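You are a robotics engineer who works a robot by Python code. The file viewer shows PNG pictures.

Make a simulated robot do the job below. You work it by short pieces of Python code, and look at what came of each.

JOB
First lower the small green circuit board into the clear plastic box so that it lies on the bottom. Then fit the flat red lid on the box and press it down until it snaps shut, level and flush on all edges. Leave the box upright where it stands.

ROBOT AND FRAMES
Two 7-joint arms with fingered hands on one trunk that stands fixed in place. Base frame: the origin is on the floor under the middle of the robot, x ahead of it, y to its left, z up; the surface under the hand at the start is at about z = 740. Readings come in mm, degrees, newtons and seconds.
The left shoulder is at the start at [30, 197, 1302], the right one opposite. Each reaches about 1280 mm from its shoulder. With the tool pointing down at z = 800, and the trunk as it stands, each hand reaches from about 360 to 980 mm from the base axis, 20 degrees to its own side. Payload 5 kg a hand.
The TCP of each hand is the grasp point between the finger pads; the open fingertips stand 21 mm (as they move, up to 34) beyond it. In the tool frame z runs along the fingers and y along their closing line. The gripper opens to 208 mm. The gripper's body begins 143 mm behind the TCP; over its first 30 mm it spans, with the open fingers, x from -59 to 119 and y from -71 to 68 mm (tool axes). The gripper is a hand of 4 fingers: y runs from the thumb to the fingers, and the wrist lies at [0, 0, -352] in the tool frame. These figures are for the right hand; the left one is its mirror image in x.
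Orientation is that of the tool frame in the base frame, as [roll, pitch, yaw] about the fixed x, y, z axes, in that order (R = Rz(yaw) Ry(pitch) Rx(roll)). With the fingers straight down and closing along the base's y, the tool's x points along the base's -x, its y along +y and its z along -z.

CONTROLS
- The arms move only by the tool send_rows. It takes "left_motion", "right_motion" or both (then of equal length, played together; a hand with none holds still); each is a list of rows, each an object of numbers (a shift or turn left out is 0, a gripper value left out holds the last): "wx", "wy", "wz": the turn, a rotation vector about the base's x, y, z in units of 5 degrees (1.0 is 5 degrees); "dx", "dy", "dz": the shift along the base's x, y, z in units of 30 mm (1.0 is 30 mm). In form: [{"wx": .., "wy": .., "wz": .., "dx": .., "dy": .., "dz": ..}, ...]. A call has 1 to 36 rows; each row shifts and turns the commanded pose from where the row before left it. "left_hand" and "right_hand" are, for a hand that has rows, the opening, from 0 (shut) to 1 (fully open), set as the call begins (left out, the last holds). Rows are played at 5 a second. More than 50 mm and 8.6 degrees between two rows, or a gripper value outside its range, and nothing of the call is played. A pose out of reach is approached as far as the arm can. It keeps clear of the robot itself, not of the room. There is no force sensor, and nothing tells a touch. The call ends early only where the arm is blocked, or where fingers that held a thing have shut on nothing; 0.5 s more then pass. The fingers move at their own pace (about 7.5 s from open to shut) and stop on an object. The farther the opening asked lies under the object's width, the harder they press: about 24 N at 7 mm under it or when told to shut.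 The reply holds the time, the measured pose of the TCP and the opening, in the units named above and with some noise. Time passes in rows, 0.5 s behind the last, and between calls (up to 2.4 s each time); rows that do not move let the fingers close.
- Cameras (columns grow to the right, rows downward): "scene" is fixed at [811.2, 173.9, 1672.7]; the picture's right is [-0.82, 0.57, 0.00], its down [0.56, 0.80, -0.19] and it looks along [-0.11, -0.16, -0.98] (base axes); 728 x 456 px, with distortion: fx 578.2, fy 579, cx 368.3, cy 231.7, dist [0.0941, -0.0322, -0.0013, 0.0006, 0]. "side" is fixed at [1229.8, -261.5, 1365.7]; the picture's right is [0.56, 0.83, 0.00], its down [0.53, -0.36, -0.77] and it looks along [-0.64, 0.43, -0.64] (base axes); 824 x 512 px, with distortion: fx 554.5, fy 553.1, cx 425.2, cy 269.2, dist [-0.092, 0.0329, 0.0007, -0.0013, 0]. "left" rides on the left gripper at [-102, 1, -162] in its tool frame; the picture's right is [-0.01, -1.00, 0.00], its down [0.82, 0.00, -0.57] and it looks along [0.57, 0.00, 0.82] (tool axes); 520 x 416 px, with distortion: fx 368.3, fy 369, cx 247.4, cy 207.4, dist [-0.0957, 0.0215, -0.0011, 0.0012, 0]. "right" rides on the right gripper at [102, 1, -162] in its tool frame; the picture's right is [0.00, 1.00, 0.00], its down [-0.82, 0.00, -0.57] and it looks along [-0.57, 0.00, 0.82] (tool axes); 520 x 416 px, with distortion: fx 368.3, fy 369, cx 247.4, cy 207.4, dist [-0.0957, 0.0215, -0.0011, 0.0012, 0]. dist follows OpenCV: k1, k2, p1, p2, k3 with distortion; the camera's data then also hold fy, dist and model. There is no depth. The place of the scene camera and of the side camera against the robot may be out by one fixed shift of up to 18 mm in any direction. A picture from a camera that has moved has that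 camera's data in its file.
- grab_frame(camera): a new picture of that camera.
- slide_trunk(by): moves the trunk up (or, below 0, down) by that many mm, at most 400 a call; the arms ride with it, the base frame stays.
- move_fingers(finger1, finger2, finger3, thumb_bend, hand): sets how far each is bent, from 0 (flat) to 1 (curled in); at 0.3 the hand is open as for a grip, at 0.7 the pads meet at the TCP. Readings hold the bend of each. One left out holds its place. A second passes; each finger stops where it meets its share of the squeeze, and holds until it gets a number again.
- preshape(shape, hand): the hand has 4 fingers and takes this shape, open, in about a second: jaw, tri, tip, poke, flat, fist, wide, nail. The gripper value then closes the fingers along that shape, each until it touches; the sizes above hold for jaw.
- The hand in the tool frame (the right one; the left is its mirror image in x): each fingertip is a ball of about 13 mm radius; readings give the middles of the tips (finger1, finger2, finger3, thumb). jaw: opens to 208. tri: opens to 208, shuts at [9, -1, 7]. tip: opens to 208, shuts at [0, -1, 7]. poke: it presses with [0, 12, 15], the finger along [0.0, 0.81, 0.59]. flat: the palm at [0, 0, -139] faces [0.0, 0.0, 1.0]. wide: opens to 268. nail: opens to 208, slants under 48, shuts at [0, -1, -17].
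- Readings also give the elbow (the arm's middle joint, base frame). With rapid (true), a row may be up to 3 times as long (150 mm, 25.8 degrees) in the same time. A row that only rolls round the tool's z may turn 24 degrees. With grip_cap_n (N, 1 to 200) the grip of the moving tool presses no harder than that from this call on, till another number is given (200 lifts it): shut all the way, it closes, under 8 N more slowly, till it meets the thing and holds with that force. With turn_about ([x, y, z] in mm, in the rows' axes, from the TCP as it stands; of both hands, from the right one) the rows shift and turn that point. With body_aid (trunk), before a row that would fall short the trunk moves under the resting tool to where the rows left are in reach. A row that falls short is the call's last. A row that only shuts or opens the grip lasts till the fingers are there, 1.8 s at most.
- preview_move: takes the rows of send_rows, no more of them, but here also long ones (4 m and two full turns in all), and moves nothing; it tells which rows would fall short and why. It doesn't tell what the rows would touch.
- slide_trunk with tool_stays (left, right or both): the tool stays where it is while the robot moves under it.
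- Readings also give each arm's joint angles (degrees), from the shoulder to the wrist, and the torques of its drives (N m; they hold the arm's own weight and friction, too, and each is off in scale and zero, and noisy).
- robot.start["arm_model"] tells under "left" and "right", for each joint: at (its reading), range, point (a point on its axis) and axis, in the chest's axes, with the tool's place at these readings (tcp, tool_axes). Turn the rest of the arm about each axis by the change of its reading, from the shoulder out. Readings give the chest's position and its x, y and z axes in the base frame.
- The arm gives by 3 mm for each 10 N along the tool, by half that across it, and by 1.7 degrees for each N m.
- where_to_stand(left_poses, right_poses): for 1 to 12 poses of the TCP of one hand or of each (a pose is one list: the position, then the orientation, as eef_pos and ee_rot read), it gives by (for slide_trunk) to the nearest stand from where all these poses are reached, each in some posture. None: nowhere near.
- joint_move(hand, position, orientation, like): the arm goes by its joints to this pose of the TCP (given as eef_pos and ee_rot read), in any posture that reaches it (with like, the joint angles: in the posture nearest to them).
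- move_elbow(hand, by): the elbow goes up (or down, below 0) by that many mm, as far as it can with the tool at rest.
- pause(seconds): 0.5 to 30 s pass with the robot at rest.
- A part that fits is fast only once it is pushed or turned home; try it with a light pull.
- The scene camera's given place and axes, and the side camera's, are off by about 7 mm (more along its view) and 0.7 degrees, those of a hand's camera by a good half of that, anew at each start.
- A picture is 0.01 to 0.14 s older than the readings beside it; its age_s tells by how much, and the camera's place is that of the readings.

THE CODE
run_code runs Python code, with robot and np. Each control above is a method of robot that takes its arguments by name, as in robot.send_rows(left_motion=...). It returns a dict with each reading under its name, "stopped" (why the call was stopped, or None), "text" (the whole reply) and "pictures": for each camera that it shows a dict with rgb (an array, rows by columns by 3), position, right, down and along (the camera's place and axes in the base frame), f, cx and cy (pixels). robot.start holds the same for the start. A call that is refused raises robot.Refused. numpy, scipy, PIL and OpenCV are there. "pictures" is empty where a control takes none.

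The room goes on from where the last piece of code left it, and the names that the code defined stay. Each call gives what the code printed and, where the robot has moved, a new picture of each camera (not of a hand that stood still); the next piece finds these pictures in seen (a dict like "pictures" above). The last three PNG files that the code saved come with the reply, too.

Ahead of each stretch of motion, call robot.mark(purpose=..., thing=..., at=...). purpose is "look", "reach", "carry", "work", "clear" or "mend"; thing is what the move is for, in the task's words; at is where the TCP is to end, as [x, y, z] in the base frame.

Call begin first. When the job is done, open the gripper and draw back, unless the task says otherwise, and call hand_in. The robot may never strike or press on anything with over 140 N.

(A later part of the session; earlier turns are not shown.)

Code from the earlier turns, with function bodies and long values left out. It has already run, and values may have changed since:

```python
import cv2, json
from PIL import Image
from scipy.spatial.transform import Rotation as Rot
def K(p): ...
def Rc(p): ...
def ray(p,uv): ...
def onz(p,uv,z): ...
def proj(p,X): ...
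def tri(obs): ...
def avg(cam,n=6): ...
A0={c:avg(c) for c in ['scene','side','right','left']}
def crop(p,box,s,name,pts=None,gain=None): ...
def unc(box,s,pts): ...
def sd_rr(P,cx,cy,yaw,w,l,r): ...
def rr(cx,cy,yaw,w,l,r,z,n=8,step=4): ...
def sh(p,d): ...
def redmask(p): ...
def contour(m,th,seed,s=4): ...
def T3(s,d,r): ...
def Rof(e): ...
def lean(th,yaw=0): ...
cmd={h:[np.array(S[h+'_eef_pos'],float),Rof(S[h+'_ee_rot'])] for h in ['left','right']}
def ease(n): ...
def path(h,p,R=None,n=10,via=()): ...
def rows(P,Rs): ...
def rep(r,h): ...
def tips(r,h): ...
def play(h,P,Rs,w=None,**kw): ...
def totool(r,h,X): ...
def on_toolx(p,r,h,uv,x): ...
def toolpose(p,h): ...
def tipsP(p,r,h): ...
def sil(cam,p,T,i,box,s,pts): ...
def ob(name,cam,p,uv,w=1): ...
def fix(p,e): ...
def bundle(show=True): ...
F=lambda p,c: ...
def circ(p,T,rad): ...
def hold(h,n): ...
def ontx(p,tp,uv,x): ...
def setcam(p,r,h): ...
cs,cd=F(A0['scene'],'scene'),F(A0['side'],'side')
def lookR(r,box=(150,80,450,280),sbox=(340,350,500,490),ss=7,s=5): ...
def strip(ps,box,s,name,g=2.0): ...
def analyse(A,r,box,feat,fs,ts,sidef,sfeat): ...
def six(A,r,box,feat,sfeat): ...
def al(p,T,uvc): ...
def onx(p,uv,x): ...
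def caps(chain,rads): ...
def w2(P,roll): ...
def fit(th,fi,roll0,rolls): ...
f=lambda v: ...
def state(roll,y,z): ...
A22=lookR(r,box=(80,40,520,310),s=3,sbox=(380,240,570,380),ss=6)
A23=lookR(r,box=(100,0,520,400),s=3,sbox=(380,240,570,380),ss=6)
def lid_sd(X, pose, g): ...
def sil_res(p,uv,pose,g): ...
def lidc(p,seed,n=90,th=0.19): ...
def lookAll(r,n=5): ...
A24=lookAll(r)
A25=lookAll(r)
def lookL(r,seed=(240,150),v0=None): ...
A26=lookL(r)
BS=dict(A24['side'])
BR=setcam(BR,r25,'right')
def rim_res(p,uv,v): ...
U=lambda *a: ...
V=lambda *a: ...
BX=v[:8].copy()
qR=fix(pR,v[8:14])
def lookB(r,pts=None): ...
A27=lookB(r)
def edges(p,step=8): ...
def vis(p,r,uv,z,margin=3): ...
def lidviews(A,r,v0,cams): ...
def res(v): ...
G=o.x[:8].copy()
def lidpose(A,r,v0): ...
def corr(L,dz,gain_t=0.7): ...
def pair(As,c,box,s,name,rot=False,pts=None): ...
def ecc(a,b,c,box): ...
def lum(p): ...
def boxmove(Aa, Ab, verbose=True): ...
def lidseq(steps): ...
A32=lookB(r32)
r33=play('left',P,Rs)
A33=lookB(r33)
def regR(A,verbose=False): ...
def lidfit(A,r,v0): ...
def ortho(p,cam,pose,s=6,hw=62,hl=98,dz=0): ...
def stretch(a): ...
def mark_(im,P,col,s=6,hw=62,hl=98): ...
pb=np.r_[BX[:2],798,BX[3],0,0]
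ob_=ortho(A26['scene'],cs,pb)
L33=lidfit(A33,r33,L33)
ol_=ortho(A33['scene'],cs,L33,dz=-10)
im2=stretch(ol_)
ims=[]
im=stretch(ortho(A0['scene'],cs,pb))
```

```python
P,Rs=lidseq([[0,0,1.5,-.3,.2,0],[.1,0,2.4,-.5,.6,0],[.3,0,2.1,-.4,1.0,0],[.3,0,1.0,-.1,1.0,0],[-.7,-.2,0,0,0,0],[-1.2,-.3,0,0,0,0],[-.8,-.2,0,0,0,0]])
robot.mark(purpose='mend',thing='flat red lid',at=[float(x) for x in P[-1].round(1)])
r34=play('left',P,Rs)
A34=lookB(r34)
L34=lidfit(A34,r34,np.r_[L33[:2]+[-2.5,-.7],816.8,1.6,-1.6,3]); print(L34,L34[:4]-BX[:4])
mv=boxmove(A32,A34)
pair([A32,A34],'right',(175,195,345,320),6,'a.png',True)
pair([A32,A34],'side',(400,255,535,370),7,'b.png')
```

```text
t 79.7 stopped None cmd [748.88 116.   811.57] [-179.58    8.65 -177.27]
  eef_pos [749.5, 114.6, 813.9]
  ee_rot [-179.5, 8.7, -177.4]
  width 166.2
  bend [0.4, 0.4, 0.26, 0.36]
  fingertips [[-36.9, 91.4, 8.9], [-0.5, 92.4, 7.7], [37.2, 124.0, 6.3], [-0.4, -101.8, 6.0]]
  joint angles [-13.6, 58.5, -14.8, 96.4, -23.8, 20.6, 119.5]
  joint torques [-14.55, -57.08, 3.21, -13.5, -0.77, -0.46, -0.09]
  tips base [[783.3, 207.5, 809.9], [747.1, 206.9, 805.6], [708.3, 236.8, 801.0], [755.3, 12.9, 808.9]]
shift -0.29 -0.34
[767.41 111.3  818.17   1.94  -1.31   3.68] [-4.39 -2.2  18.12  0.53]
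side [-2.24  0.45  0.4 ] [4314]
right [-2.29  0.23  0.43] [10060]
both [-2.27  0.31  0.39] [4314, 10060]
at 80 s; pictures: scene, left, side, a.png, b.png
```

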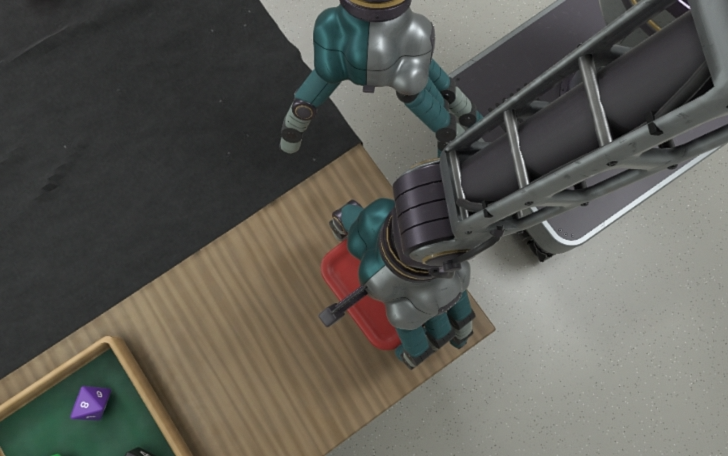

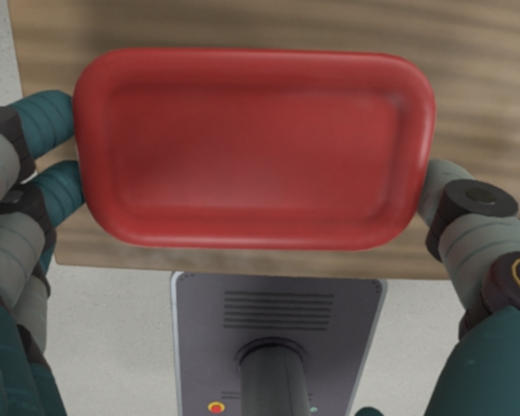

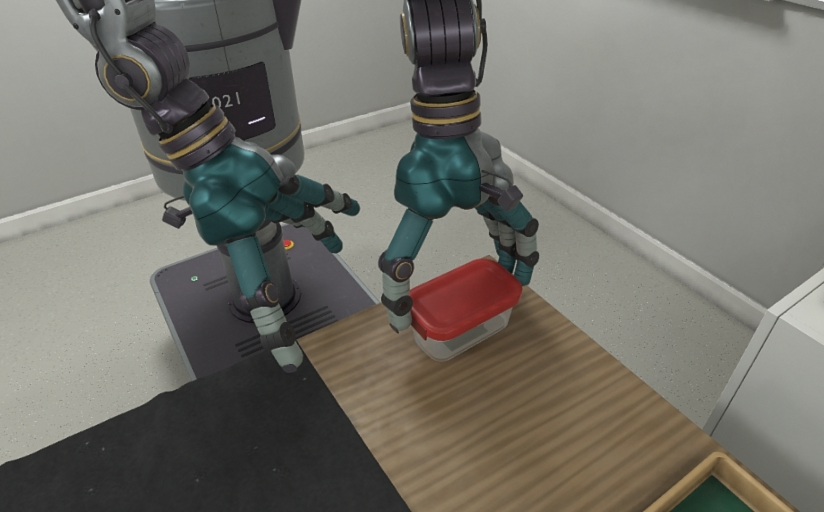

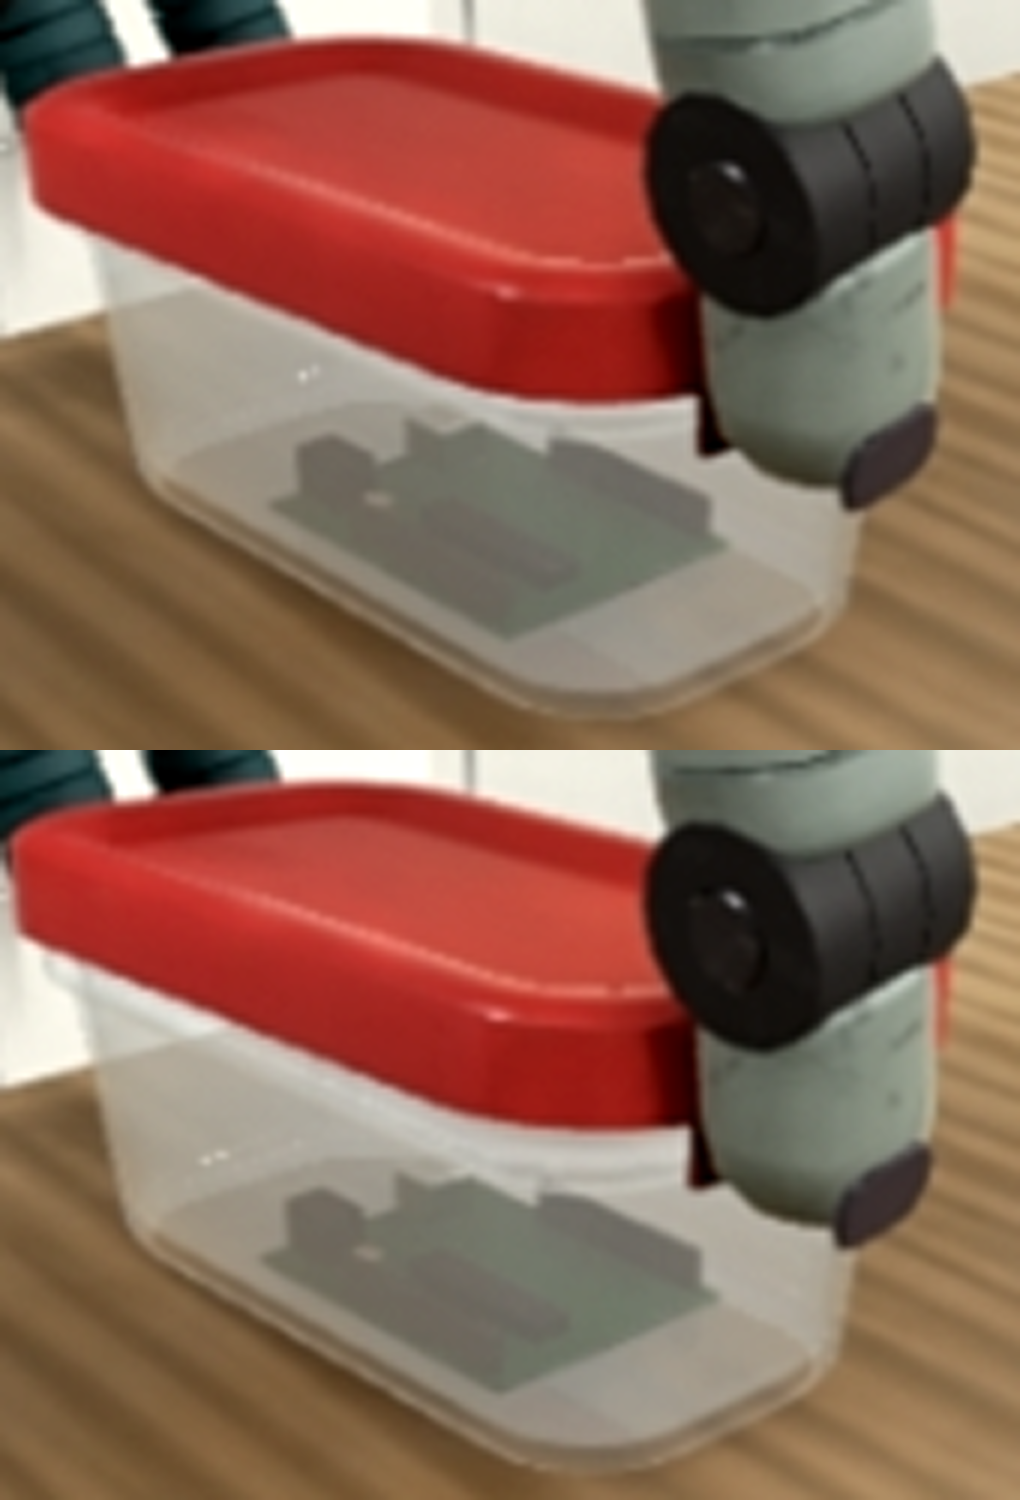

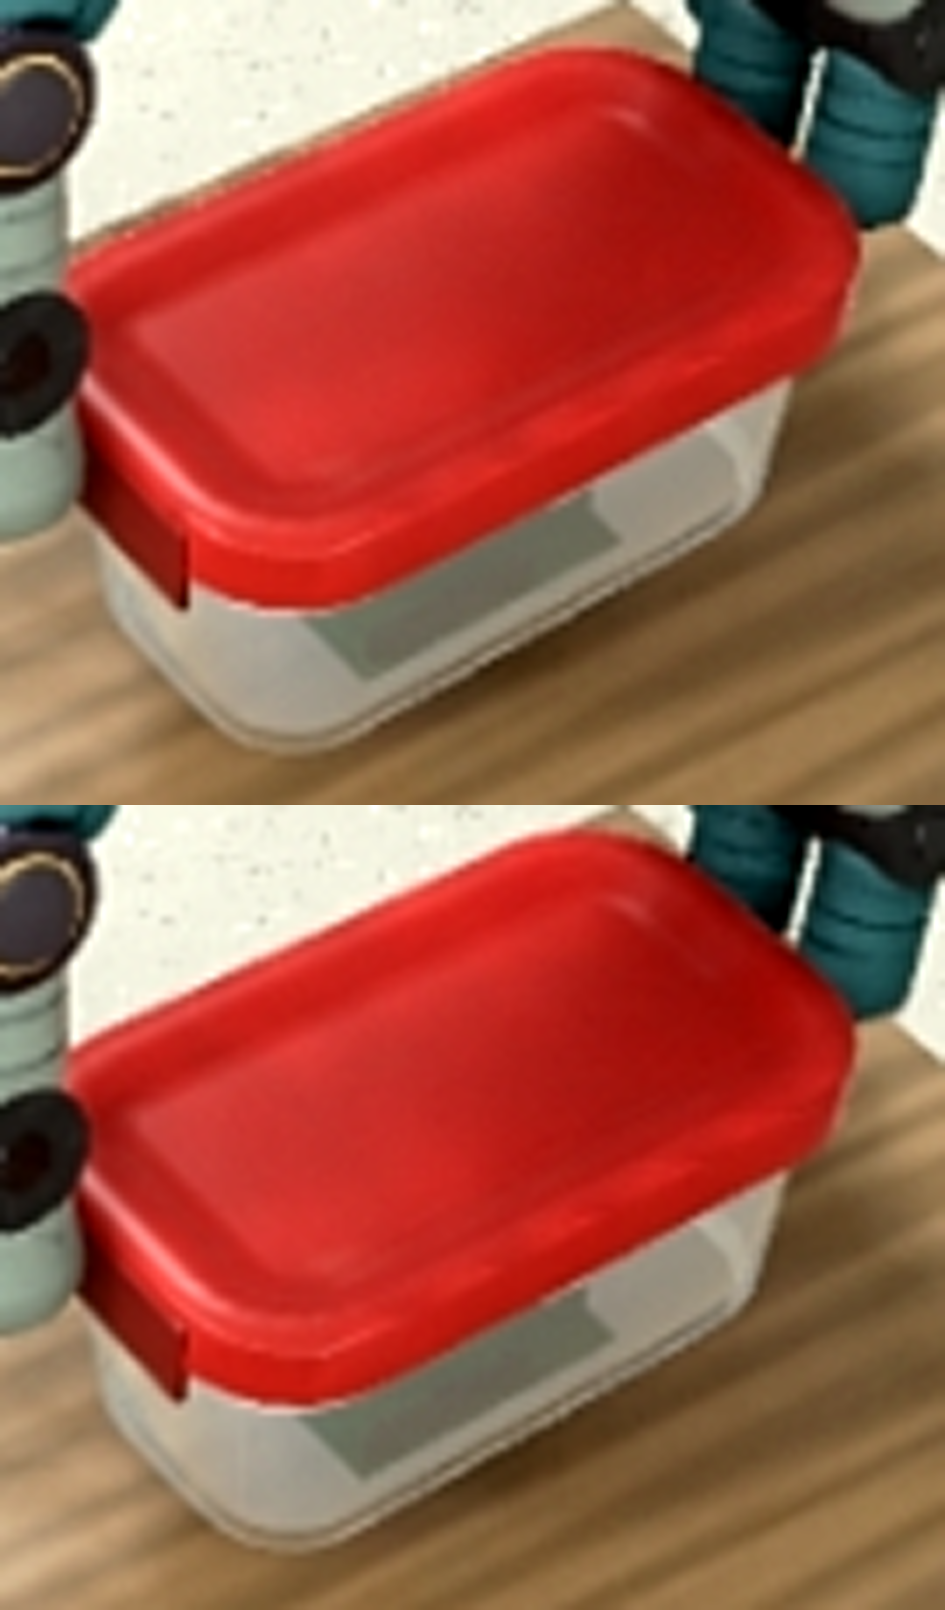

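```python
P,Rs=lidseq([[-.4,-.5,-.4,0,-.1,0],[-.8,-.5,-.8,.1,-.4,0],[-1,-.5,-.8,.15,-.55,0],[-1,-.5,-.8,.2,-.6,0],[-.8,-.3,-.8,.2,-.6,0],[-.5,-.2,-.9,.2,-.6,0],[-.1,0,-1,.2,-.4,0],[0,0,-.8,.1,-.2,0]])
robot.mark(purpose='carry',thing='flat red lid',at=[float(x) for x in P[-1].round(1)])
r35=play('left',P,Rs)
A35=lookB(r35)
L35=lidfit(A35,r35,np.r_[L34[:2]+[-4,-2.5],r35['left_eef_pos'][2]+4.5,2,-.5,0.5]); print(L35,L35[:4]-BX[:4])
mv=boxmove(A34,A35)
pair([A34,A35],'right',(175,190,350,320),6,'a.png',True)
pair([A34,A35],'side',(400,255,535,370),7,'b.png')
```

```text
t 81.8 stopped None cmd [744.3  113.51 804.2 ] [ 179.41   12.15 -177.45]
  eef_pos [741.2, 112.1, 805.7]
  ee_rot [179.4, 11.8, -177.5]
  width 166.2
  bend [0.4, 0.4, 0.26, 0.36]
  fingertips [[-36.9, 91.4, 8.9], [-0.5, 92.4, 7.7], [37.2, 124.0, 6.3], [-0.4, -101.8, 6.0]]
  joint angles [-18.0, 59.6, -19.6, 100.0, -24.3, 13.9, 122.9]
  joint torques [-16.05, -55.83, 1.44, -12.11, -0.27, -1.18, -0.29]
  tips base [[774.9, 205.1, 805.5], [739.0, 204.6, 799.2], [700.4, 234.5, 793.2], [747.5, 10.5, 798.9]]
shift -0.28 -0.31
[761.76 108.28 810.91   1.88  -0.42   0.5 ] [-10.04  -5.22  10.86   0.47]
side [-5.03 -2.48 -0.01] [4500]
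right [-5.01 -2.37 -0.1 ] [7376]
both [-5.03 -2.41 -0.04] [4500, 7376]
at 82 s; pictures: scene, left, side, a.png, b.png
```

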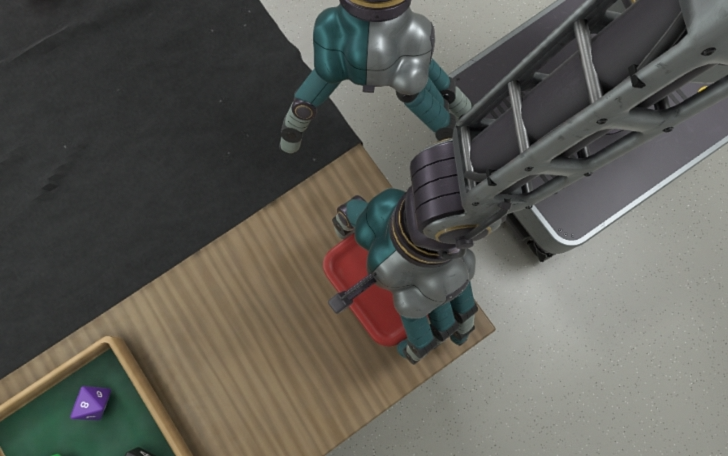

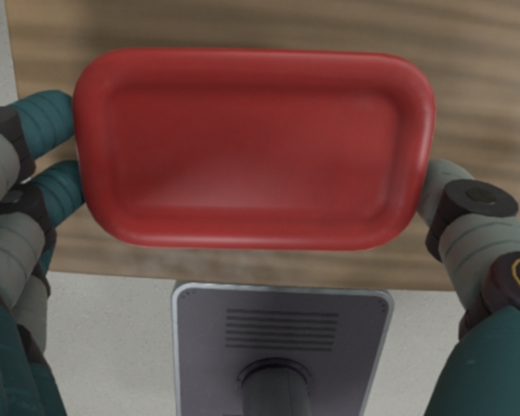

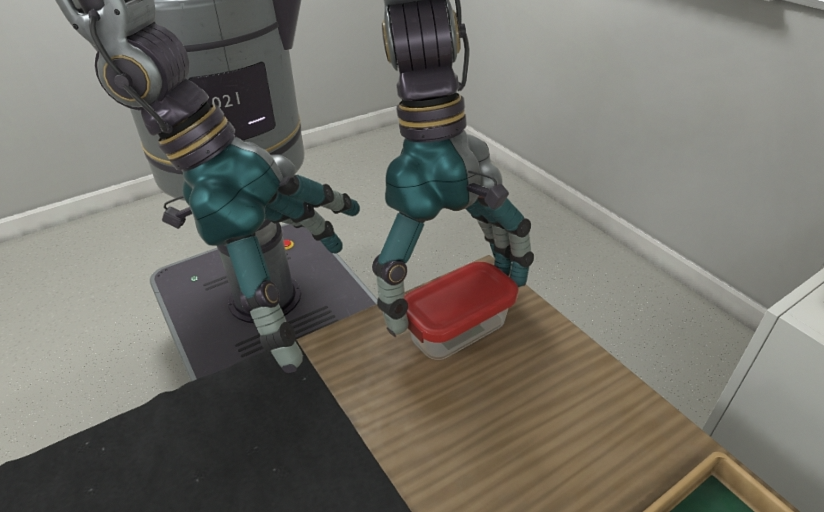

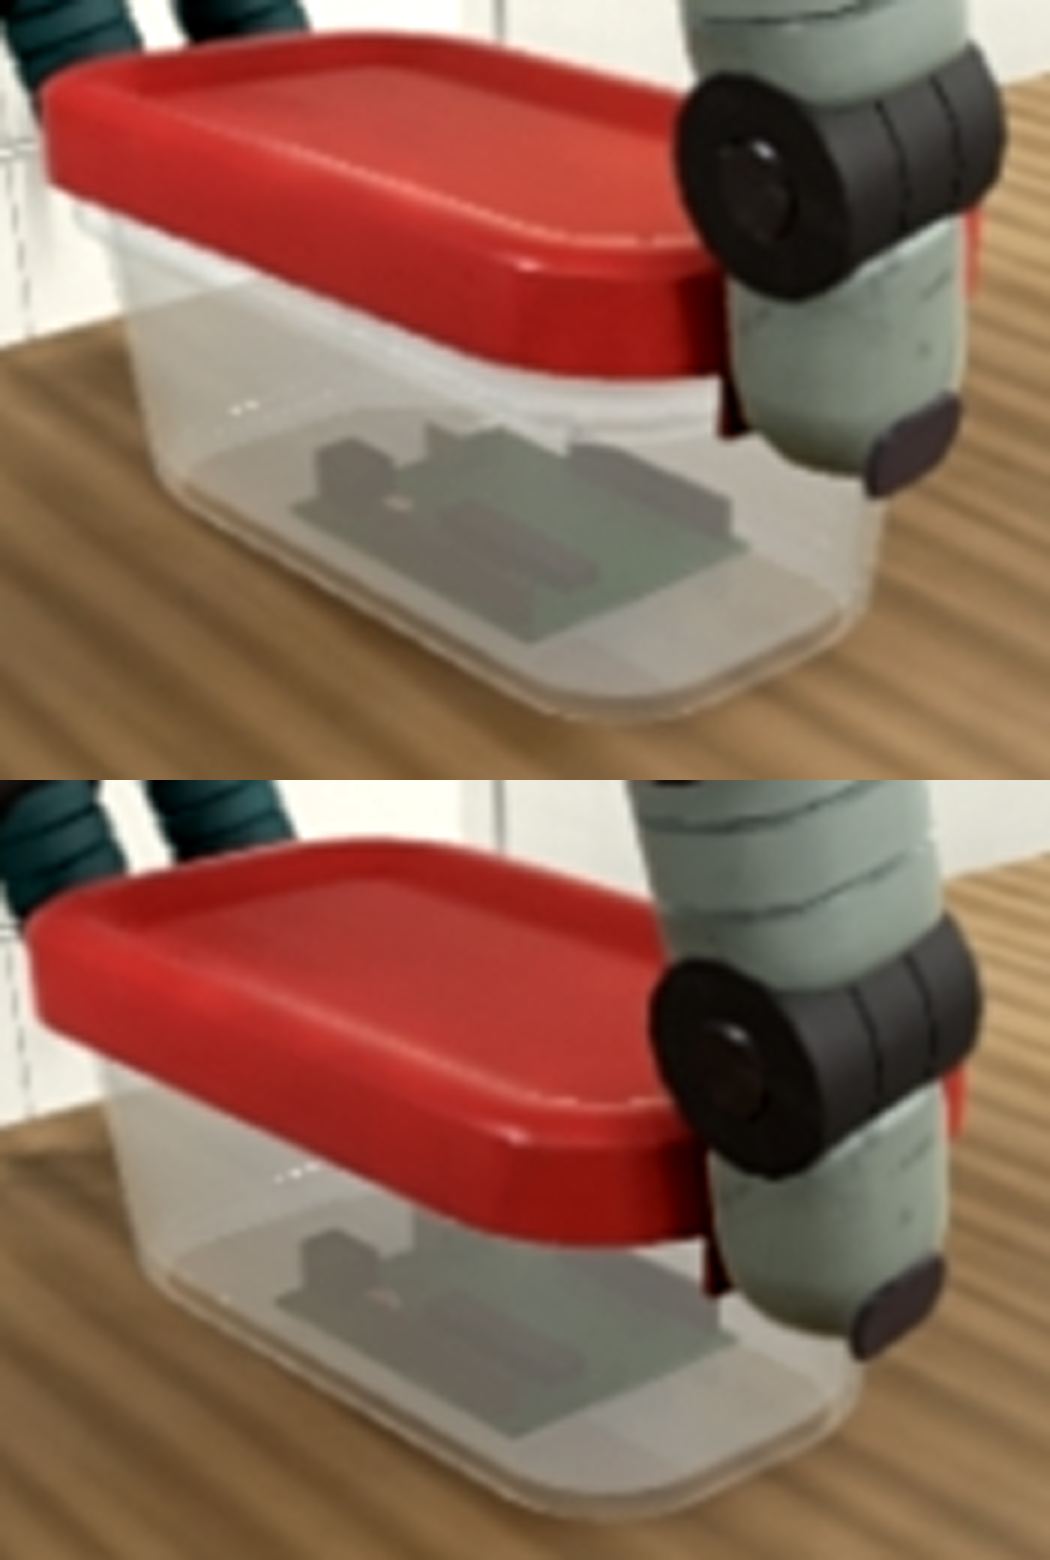

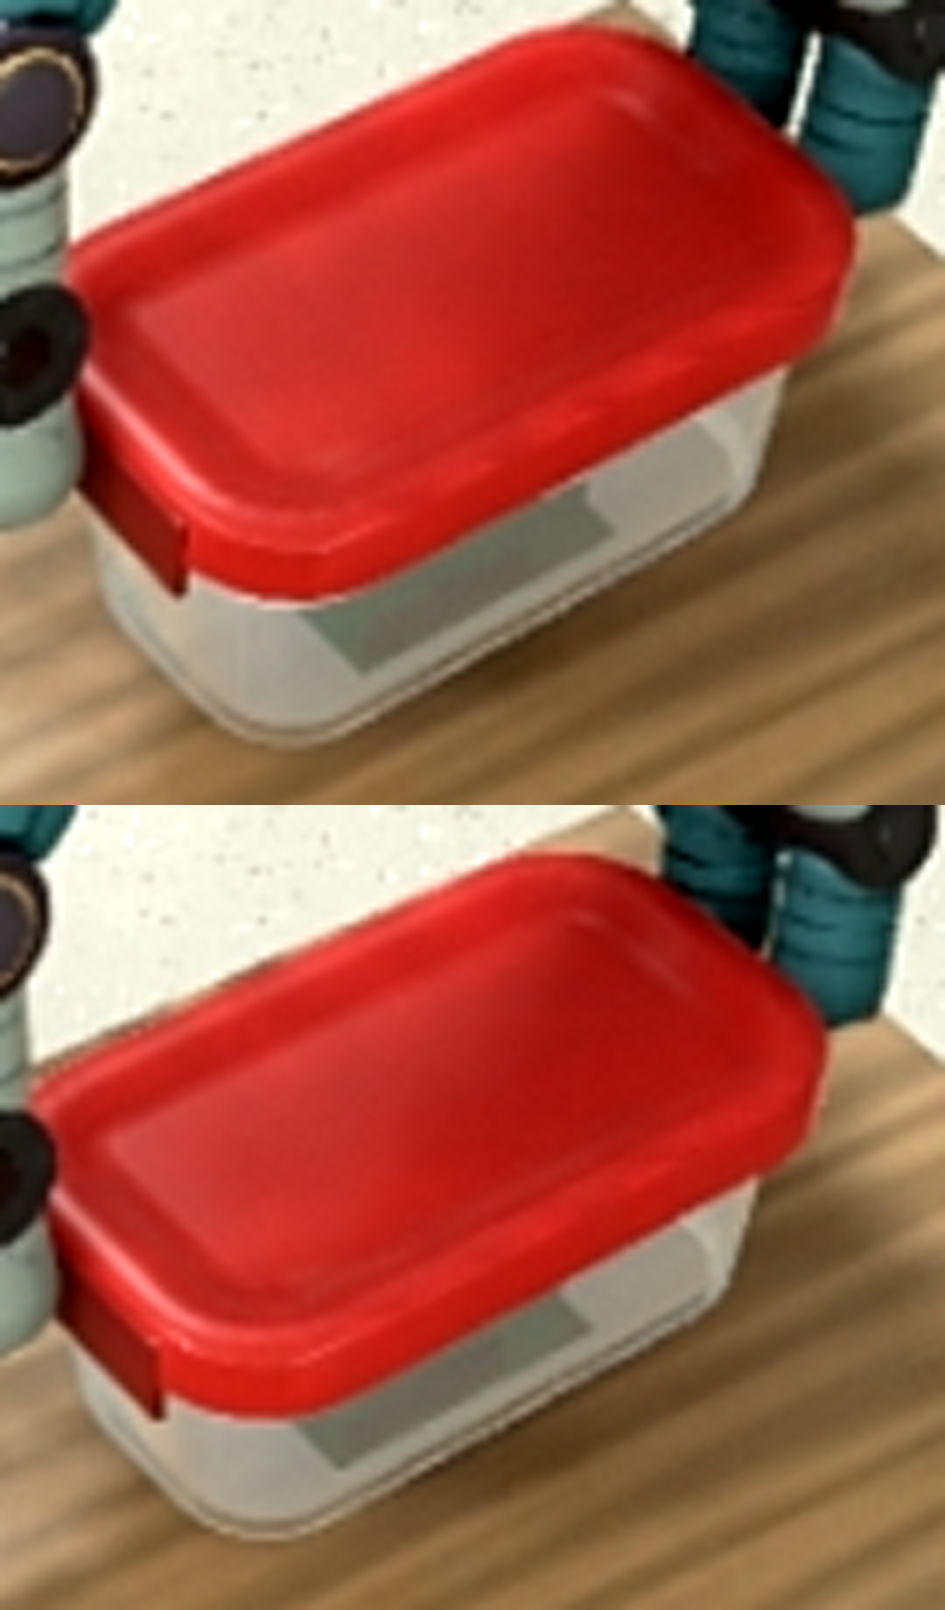

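```python
e=np.diff(ease(6)); st=[[9.5*s,2*s,0,.3*s,-.4*s,-1.8*s] for s in e]
st[-1][2]=-0.4
st+=[[0,0,z,0,0,0] for z in (-1.2,-1.8,-1.8,-1.3,-.6)]
P,Rs=lidseq(st)
robot.mark(purpose='carry',thing='flat red lid',at=[float(x) for x in P[-1].round(1)])
r36=play('left',P,Rs)
A36=lookB(r36)
L36=lidfit(A36,r36,np.r_[L35[:2]+[9,2],r36['left_eef_pos'][2]+5,0.2,0,0]); print(L36,L36[:4]-BX[:4])
mv=boxmove(A32,A36)
pair([A35,A36],'right',(170,190,350,320),6,'a.png',True)
pair([A35,A36],'side',(400,255,535,370),7,'b.png')
```

```text
t 84.3 stopped None cmd [753.9  116.09 796.99] [ 179.12   12.56 -179.31]
  eef_pos [751.9, 114.6, 801.8]
  ee_rot [179.4, 12.6, -179.2]
  width 165.9
  bend [0.4, 0.4, 0.26, 0.36]
  fingertips [[-36.9, 91.4, 8.9], [-0.5, 92.4, 7.7], [37.2, 124.0, 6.3], [-0.4, -101.8, 6.0]]
  joint angles [-16.9, 60.1, -19.0, 98.7, -24.9, 13.6, 121.0]
  joint torques [-11.38, -49.12, -0.25, -8.61, -0.3, -0.87, 0.1]
  tips base [[788.4, 206.6, 802.1], [752.6, 207.1, 795.3], [715.0, 238.2, 788.8], [755.3, 12.9, 795.0]]
shift -0.25 -0.41
[771.68 110.14 808.     0.19  -0.31  -0.06] [-0.11 -3.36  7.95 -1.23]
side [ 2.33 -0.48 -1.35] [2819]
right [ 2.33 -0.41 -1.48] [7786]
both [ 2.33 -0.43 -1.42] [2819, 7786]
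at 84 s; pictures: scene, left, side, a.png, b.png
```

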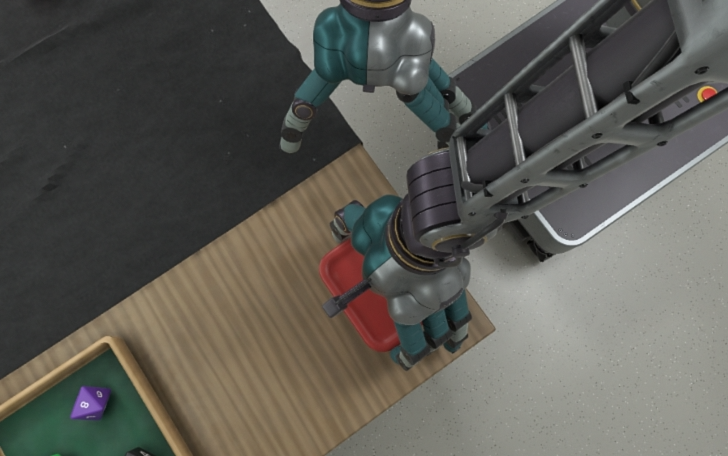

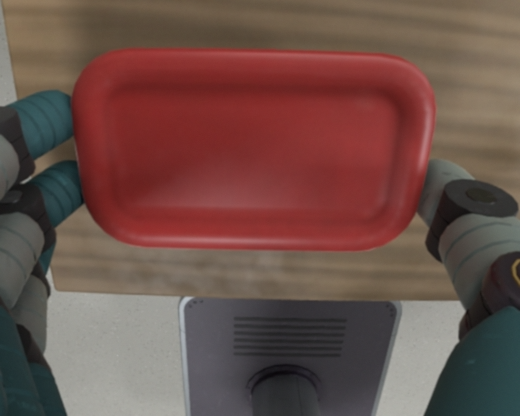

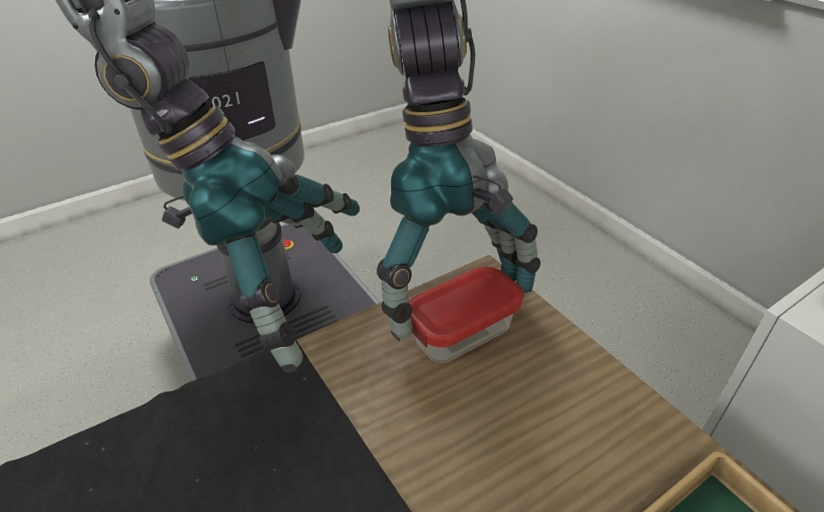

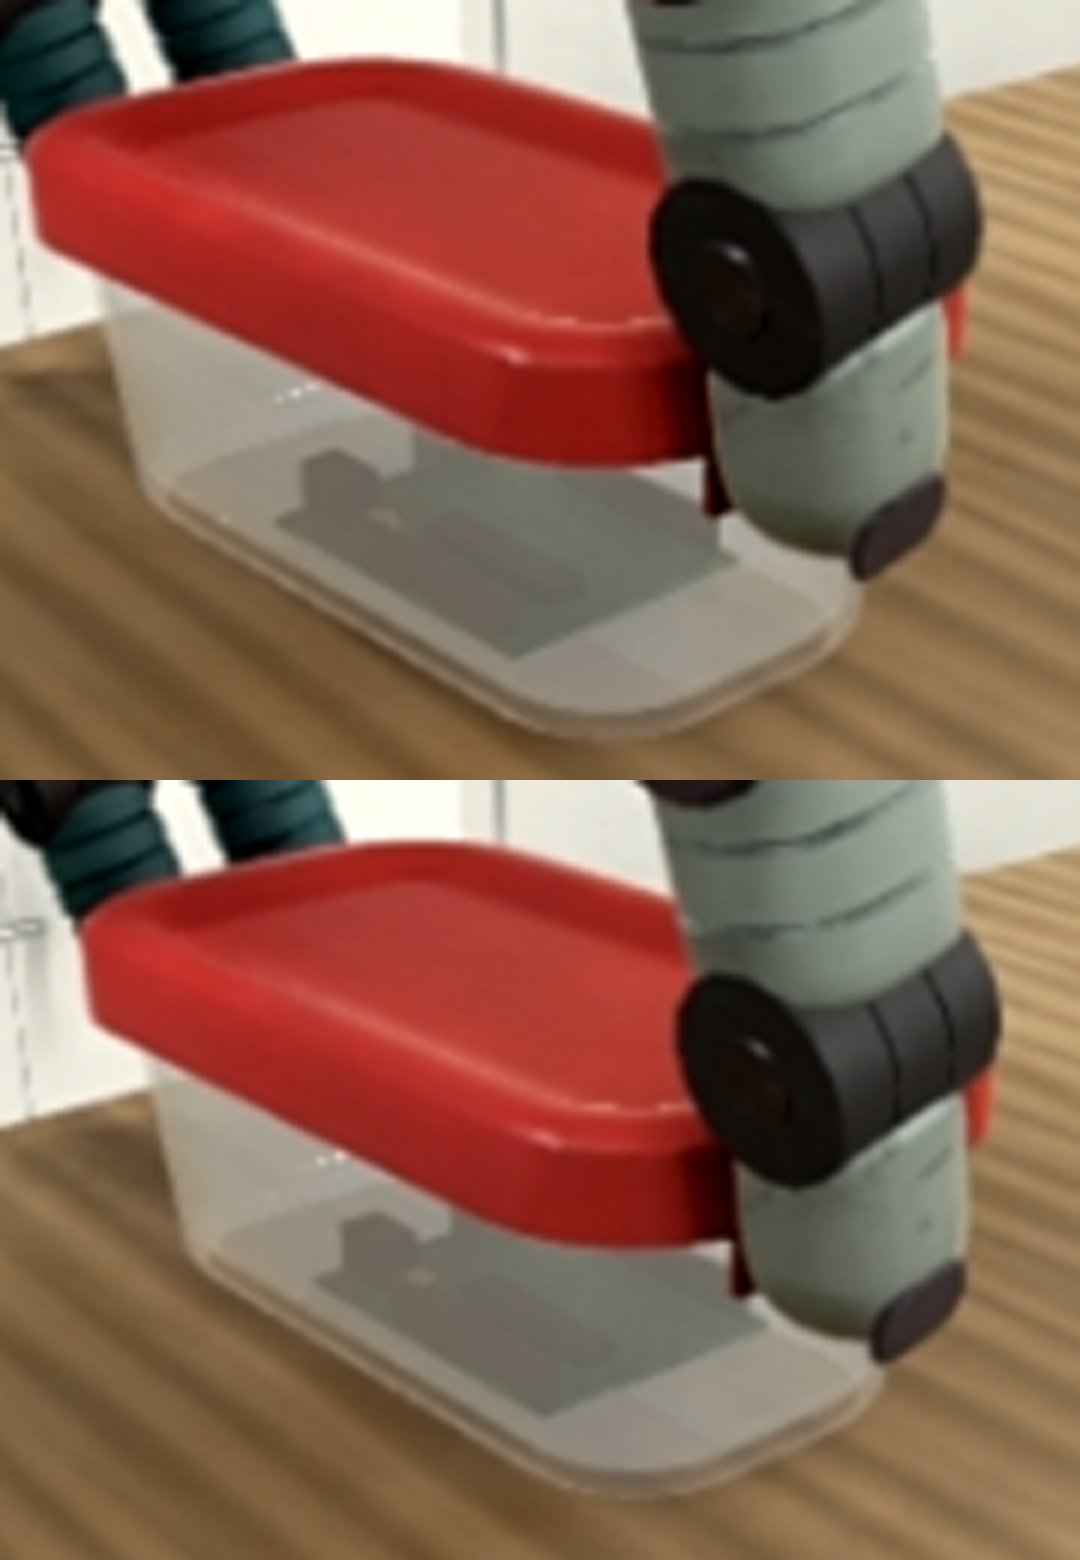

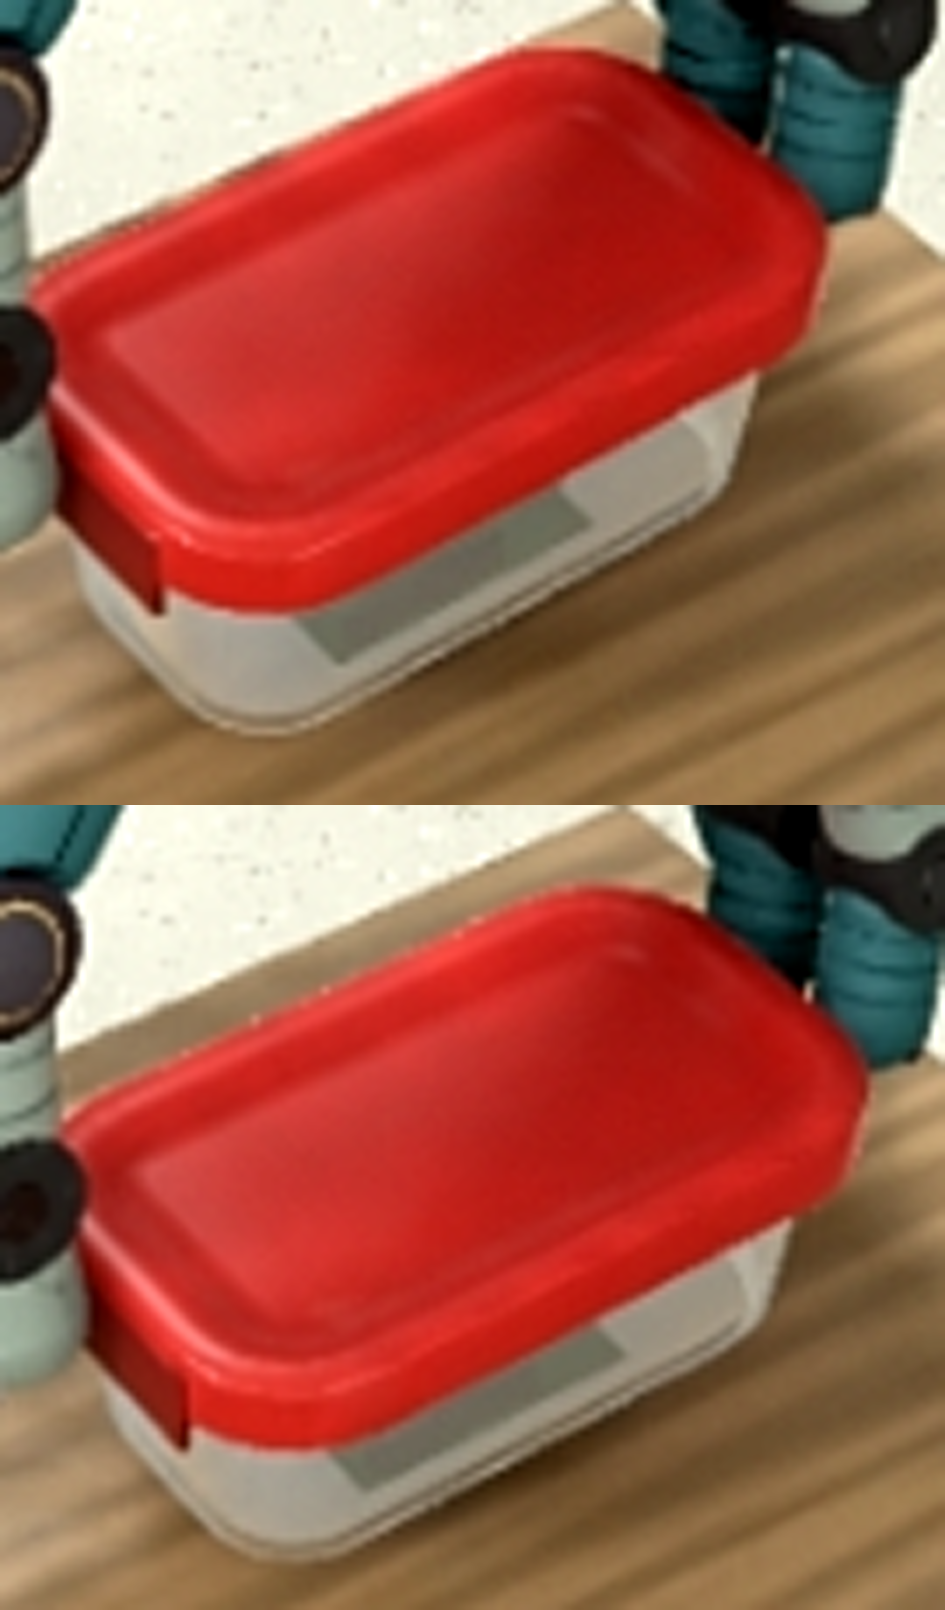

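```python
p0=cmd['left'][0].copy()
pa=np.array([757,114.5,838.])
robot.mark(purpose='clear',thing='flat red lid',at=[float(x) for x in pa])
P1=[p0+[0,0,z] for z in (0,0.7,1.6,2.8)]; R1=[cmd['left'][1]]*4
c0=list(cmd['left']); cmd['left']=[P1[-1],R1[-1]]
P2,R2=path('left',pa,lean(8,0.4),n=6,via=[P1[-1]+[0,0,25]]); cmd['left']=c0
r37=play('left',P1+P2[1:],R1+R2[1:],w=184)
pb_=np.array([760.2,112.5,835.])
robot.mark(purpose='reach',thing='flat red lid',at=[float(x) for x in pb_])
r38=play('left',*path('left',pb_,lean(0,0.3),n=15,via=[[759,113,843]]),w=84,grip_cap_n=200)
A38=lookB(r38)
L38=lidfit(A38,r38,L36); print(L38,L38[:4]-BX[:4])
```

```text
t 87.4 stopped None cmd [757.  114.5 838. ] [ 180.     8.  -179.6]
  eef_pos [755.2, 113.1, 841.8]
  ee_rot [179.9, 8.1, -179.4]
  width 184.2
  bend [0.35, 0.34, 0.0, 0.35]
  fingertips [[-37.3, 104.3, 8.6], [-0.5, 105.2, 9.0], [37.0, 161.9, -16.8], [0.4, -106.8, 5.2]]
  joint angles [-13.5, 56.6, -13.8, 95.2, -22.9, 24.3, 116.1]
  joint torques [-17.1, -56.12, 3.06, -13.06, -0.37, -0.94, -0.02]
  tips base [[792.2, 217.8, 838.7], [755.8, 218.3, 833.1], [714.5, 274.6, 853.5], [756.7, 6.3, 836.4]]
t 90.8 stopped None cmd [760.2 112.5 835. ] [-180.     0.  -179.7]
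  eef_pos [759.2, 111.0, 837.1]
  ee_rot [-179.8, 0.1, -179.7]
  width 84.6
  bend [0.54, 0.54, 0.0, 0.54]
  fingertips [[-36.6, 54.2, 7.8], [-0.3, 55.3, 7.7], [36.4, 165.2, -20.5], [-0.3, -57.8, 4.8]]
  joint angles [-8.6, 59.9, -8.0, 85.2, -20.9, 38.3, 111.6]
  joint torques [-16.92, -59.57, 7.4, -14.1, -0.49, -0.32, 0.16]
  tips base [[795.5, 165.4, 829.2], [759.2, 166.3, 829.2], [721.9, 276.1, 857.0], [759.8, 53.2, 832.5]]
shift -0.18 -0.29
[771.44 109.73 808.06   0.12  -0.13   0.12] [-0.35 -3.76  8.02 -1.29]
at 91 s; pictures: scene, left, side, a.png, b.png
```

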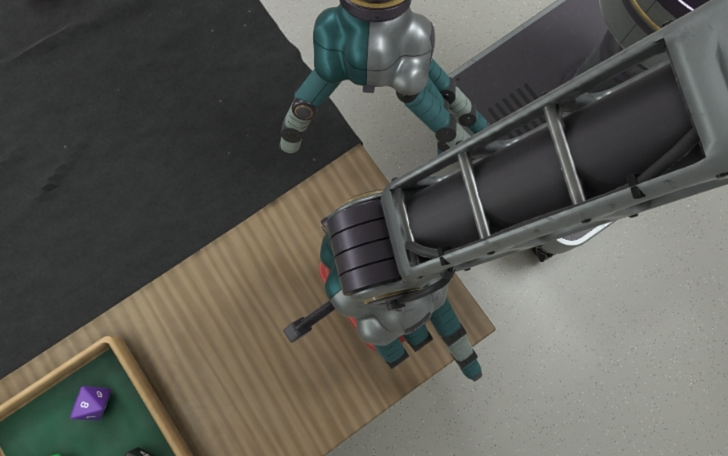

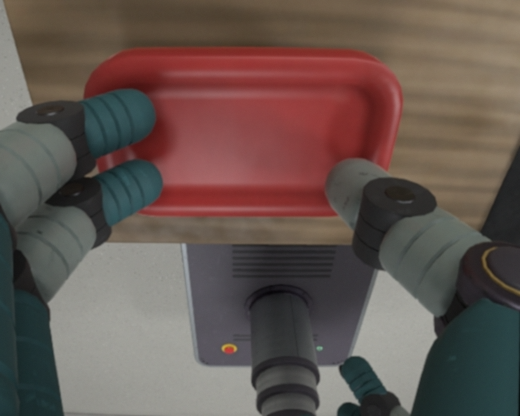

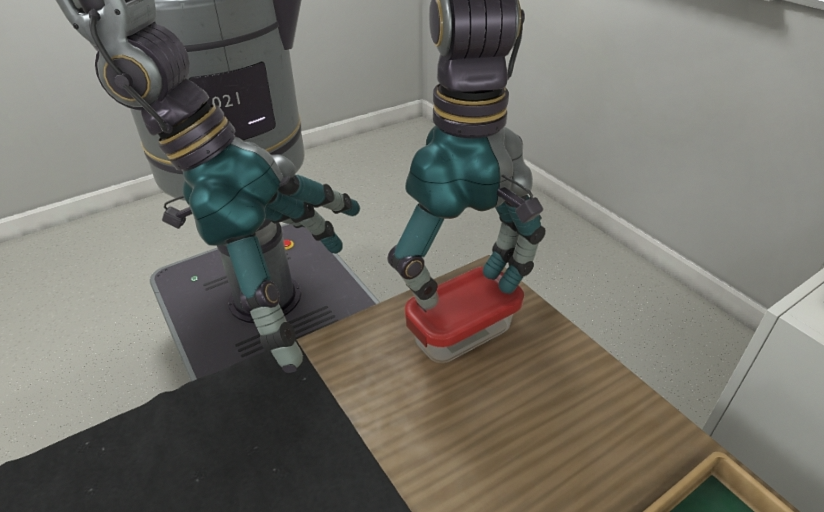

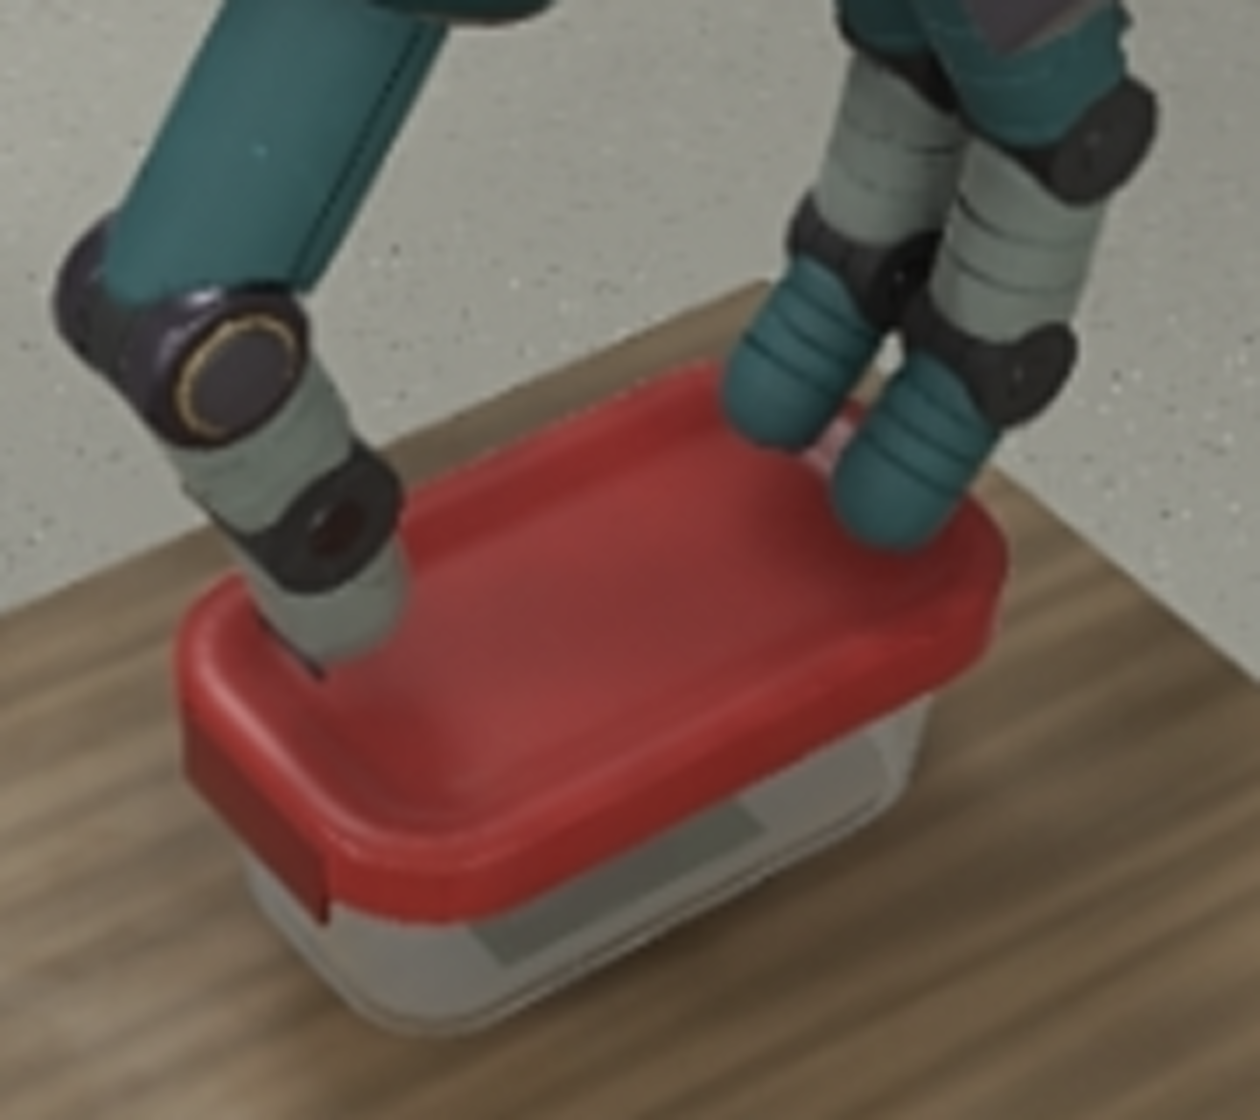

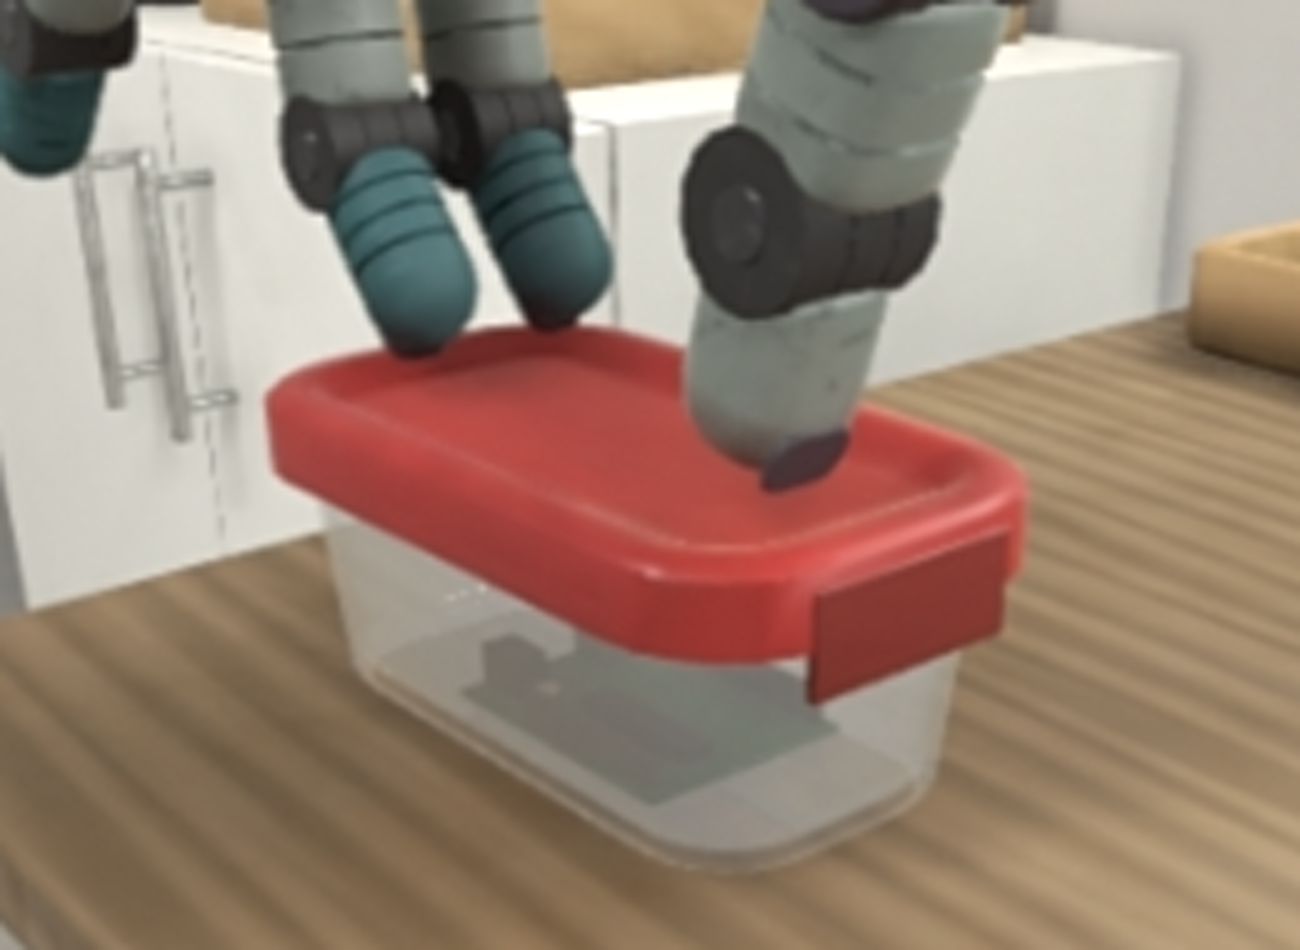

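```python
p0=cmd['left'][0].copy()
zs=np.cumsum([0,-2,-4,-4,-3.5,-3,-3,-2.5,-2,-1.5,-.5])
P=[p0+[0,0,z] for z in zs]; Rs=[cmd['left'][1]]*len(P)
robot.mark(purpose='work',thing='flat red lid',at=[760.2,112.5,820.0])
r39=play('left',P,Rs)
A39=lookB(r39)
L39=lidfit(A39,r39,L38-[0,0,1.5,0,0,0]); print(L39,L39-L38)
```

```text
t 92.8 stopped None cmd [760.2 112.5 809. ] [-180.     0.  -179.7]
  eef_pos [758.6, 108.4, 827.8]
  ee_rot [179.9, 0.5, -179.7]
  width 84.0
  bend [0.54, 0.54, 0.0, 0.54]
  fingertips [[-36.6, 54.2, 7.8], [-0.3, 55.3, 7.7], [36.4, 165.2, -20.5], [-0.7, -56.9, 4.7]]
  joint angles [-9.0, 61.2, -8.6, 84.4, -20.8, 37.8, 111.9]
  joint torques [-7.8, -30.76, 2.57, -8.1, -0.43, -2.87, 0.06]
  tips base [[795.0, 162.8, 820.4], [758.7, 163.7, 820.2], [721.2, 273.4, 848.3], [759.6, 51.5, 823.0]]
shift -0.62 -0.75
[771.85 109.35 808.06   0.07  -0.06   0.12] [ 0.41 -0.38 -0.   -0.05  0.07 -0.  ]
at 93 s; pictures: scene, left, side, a.png, b.png
```

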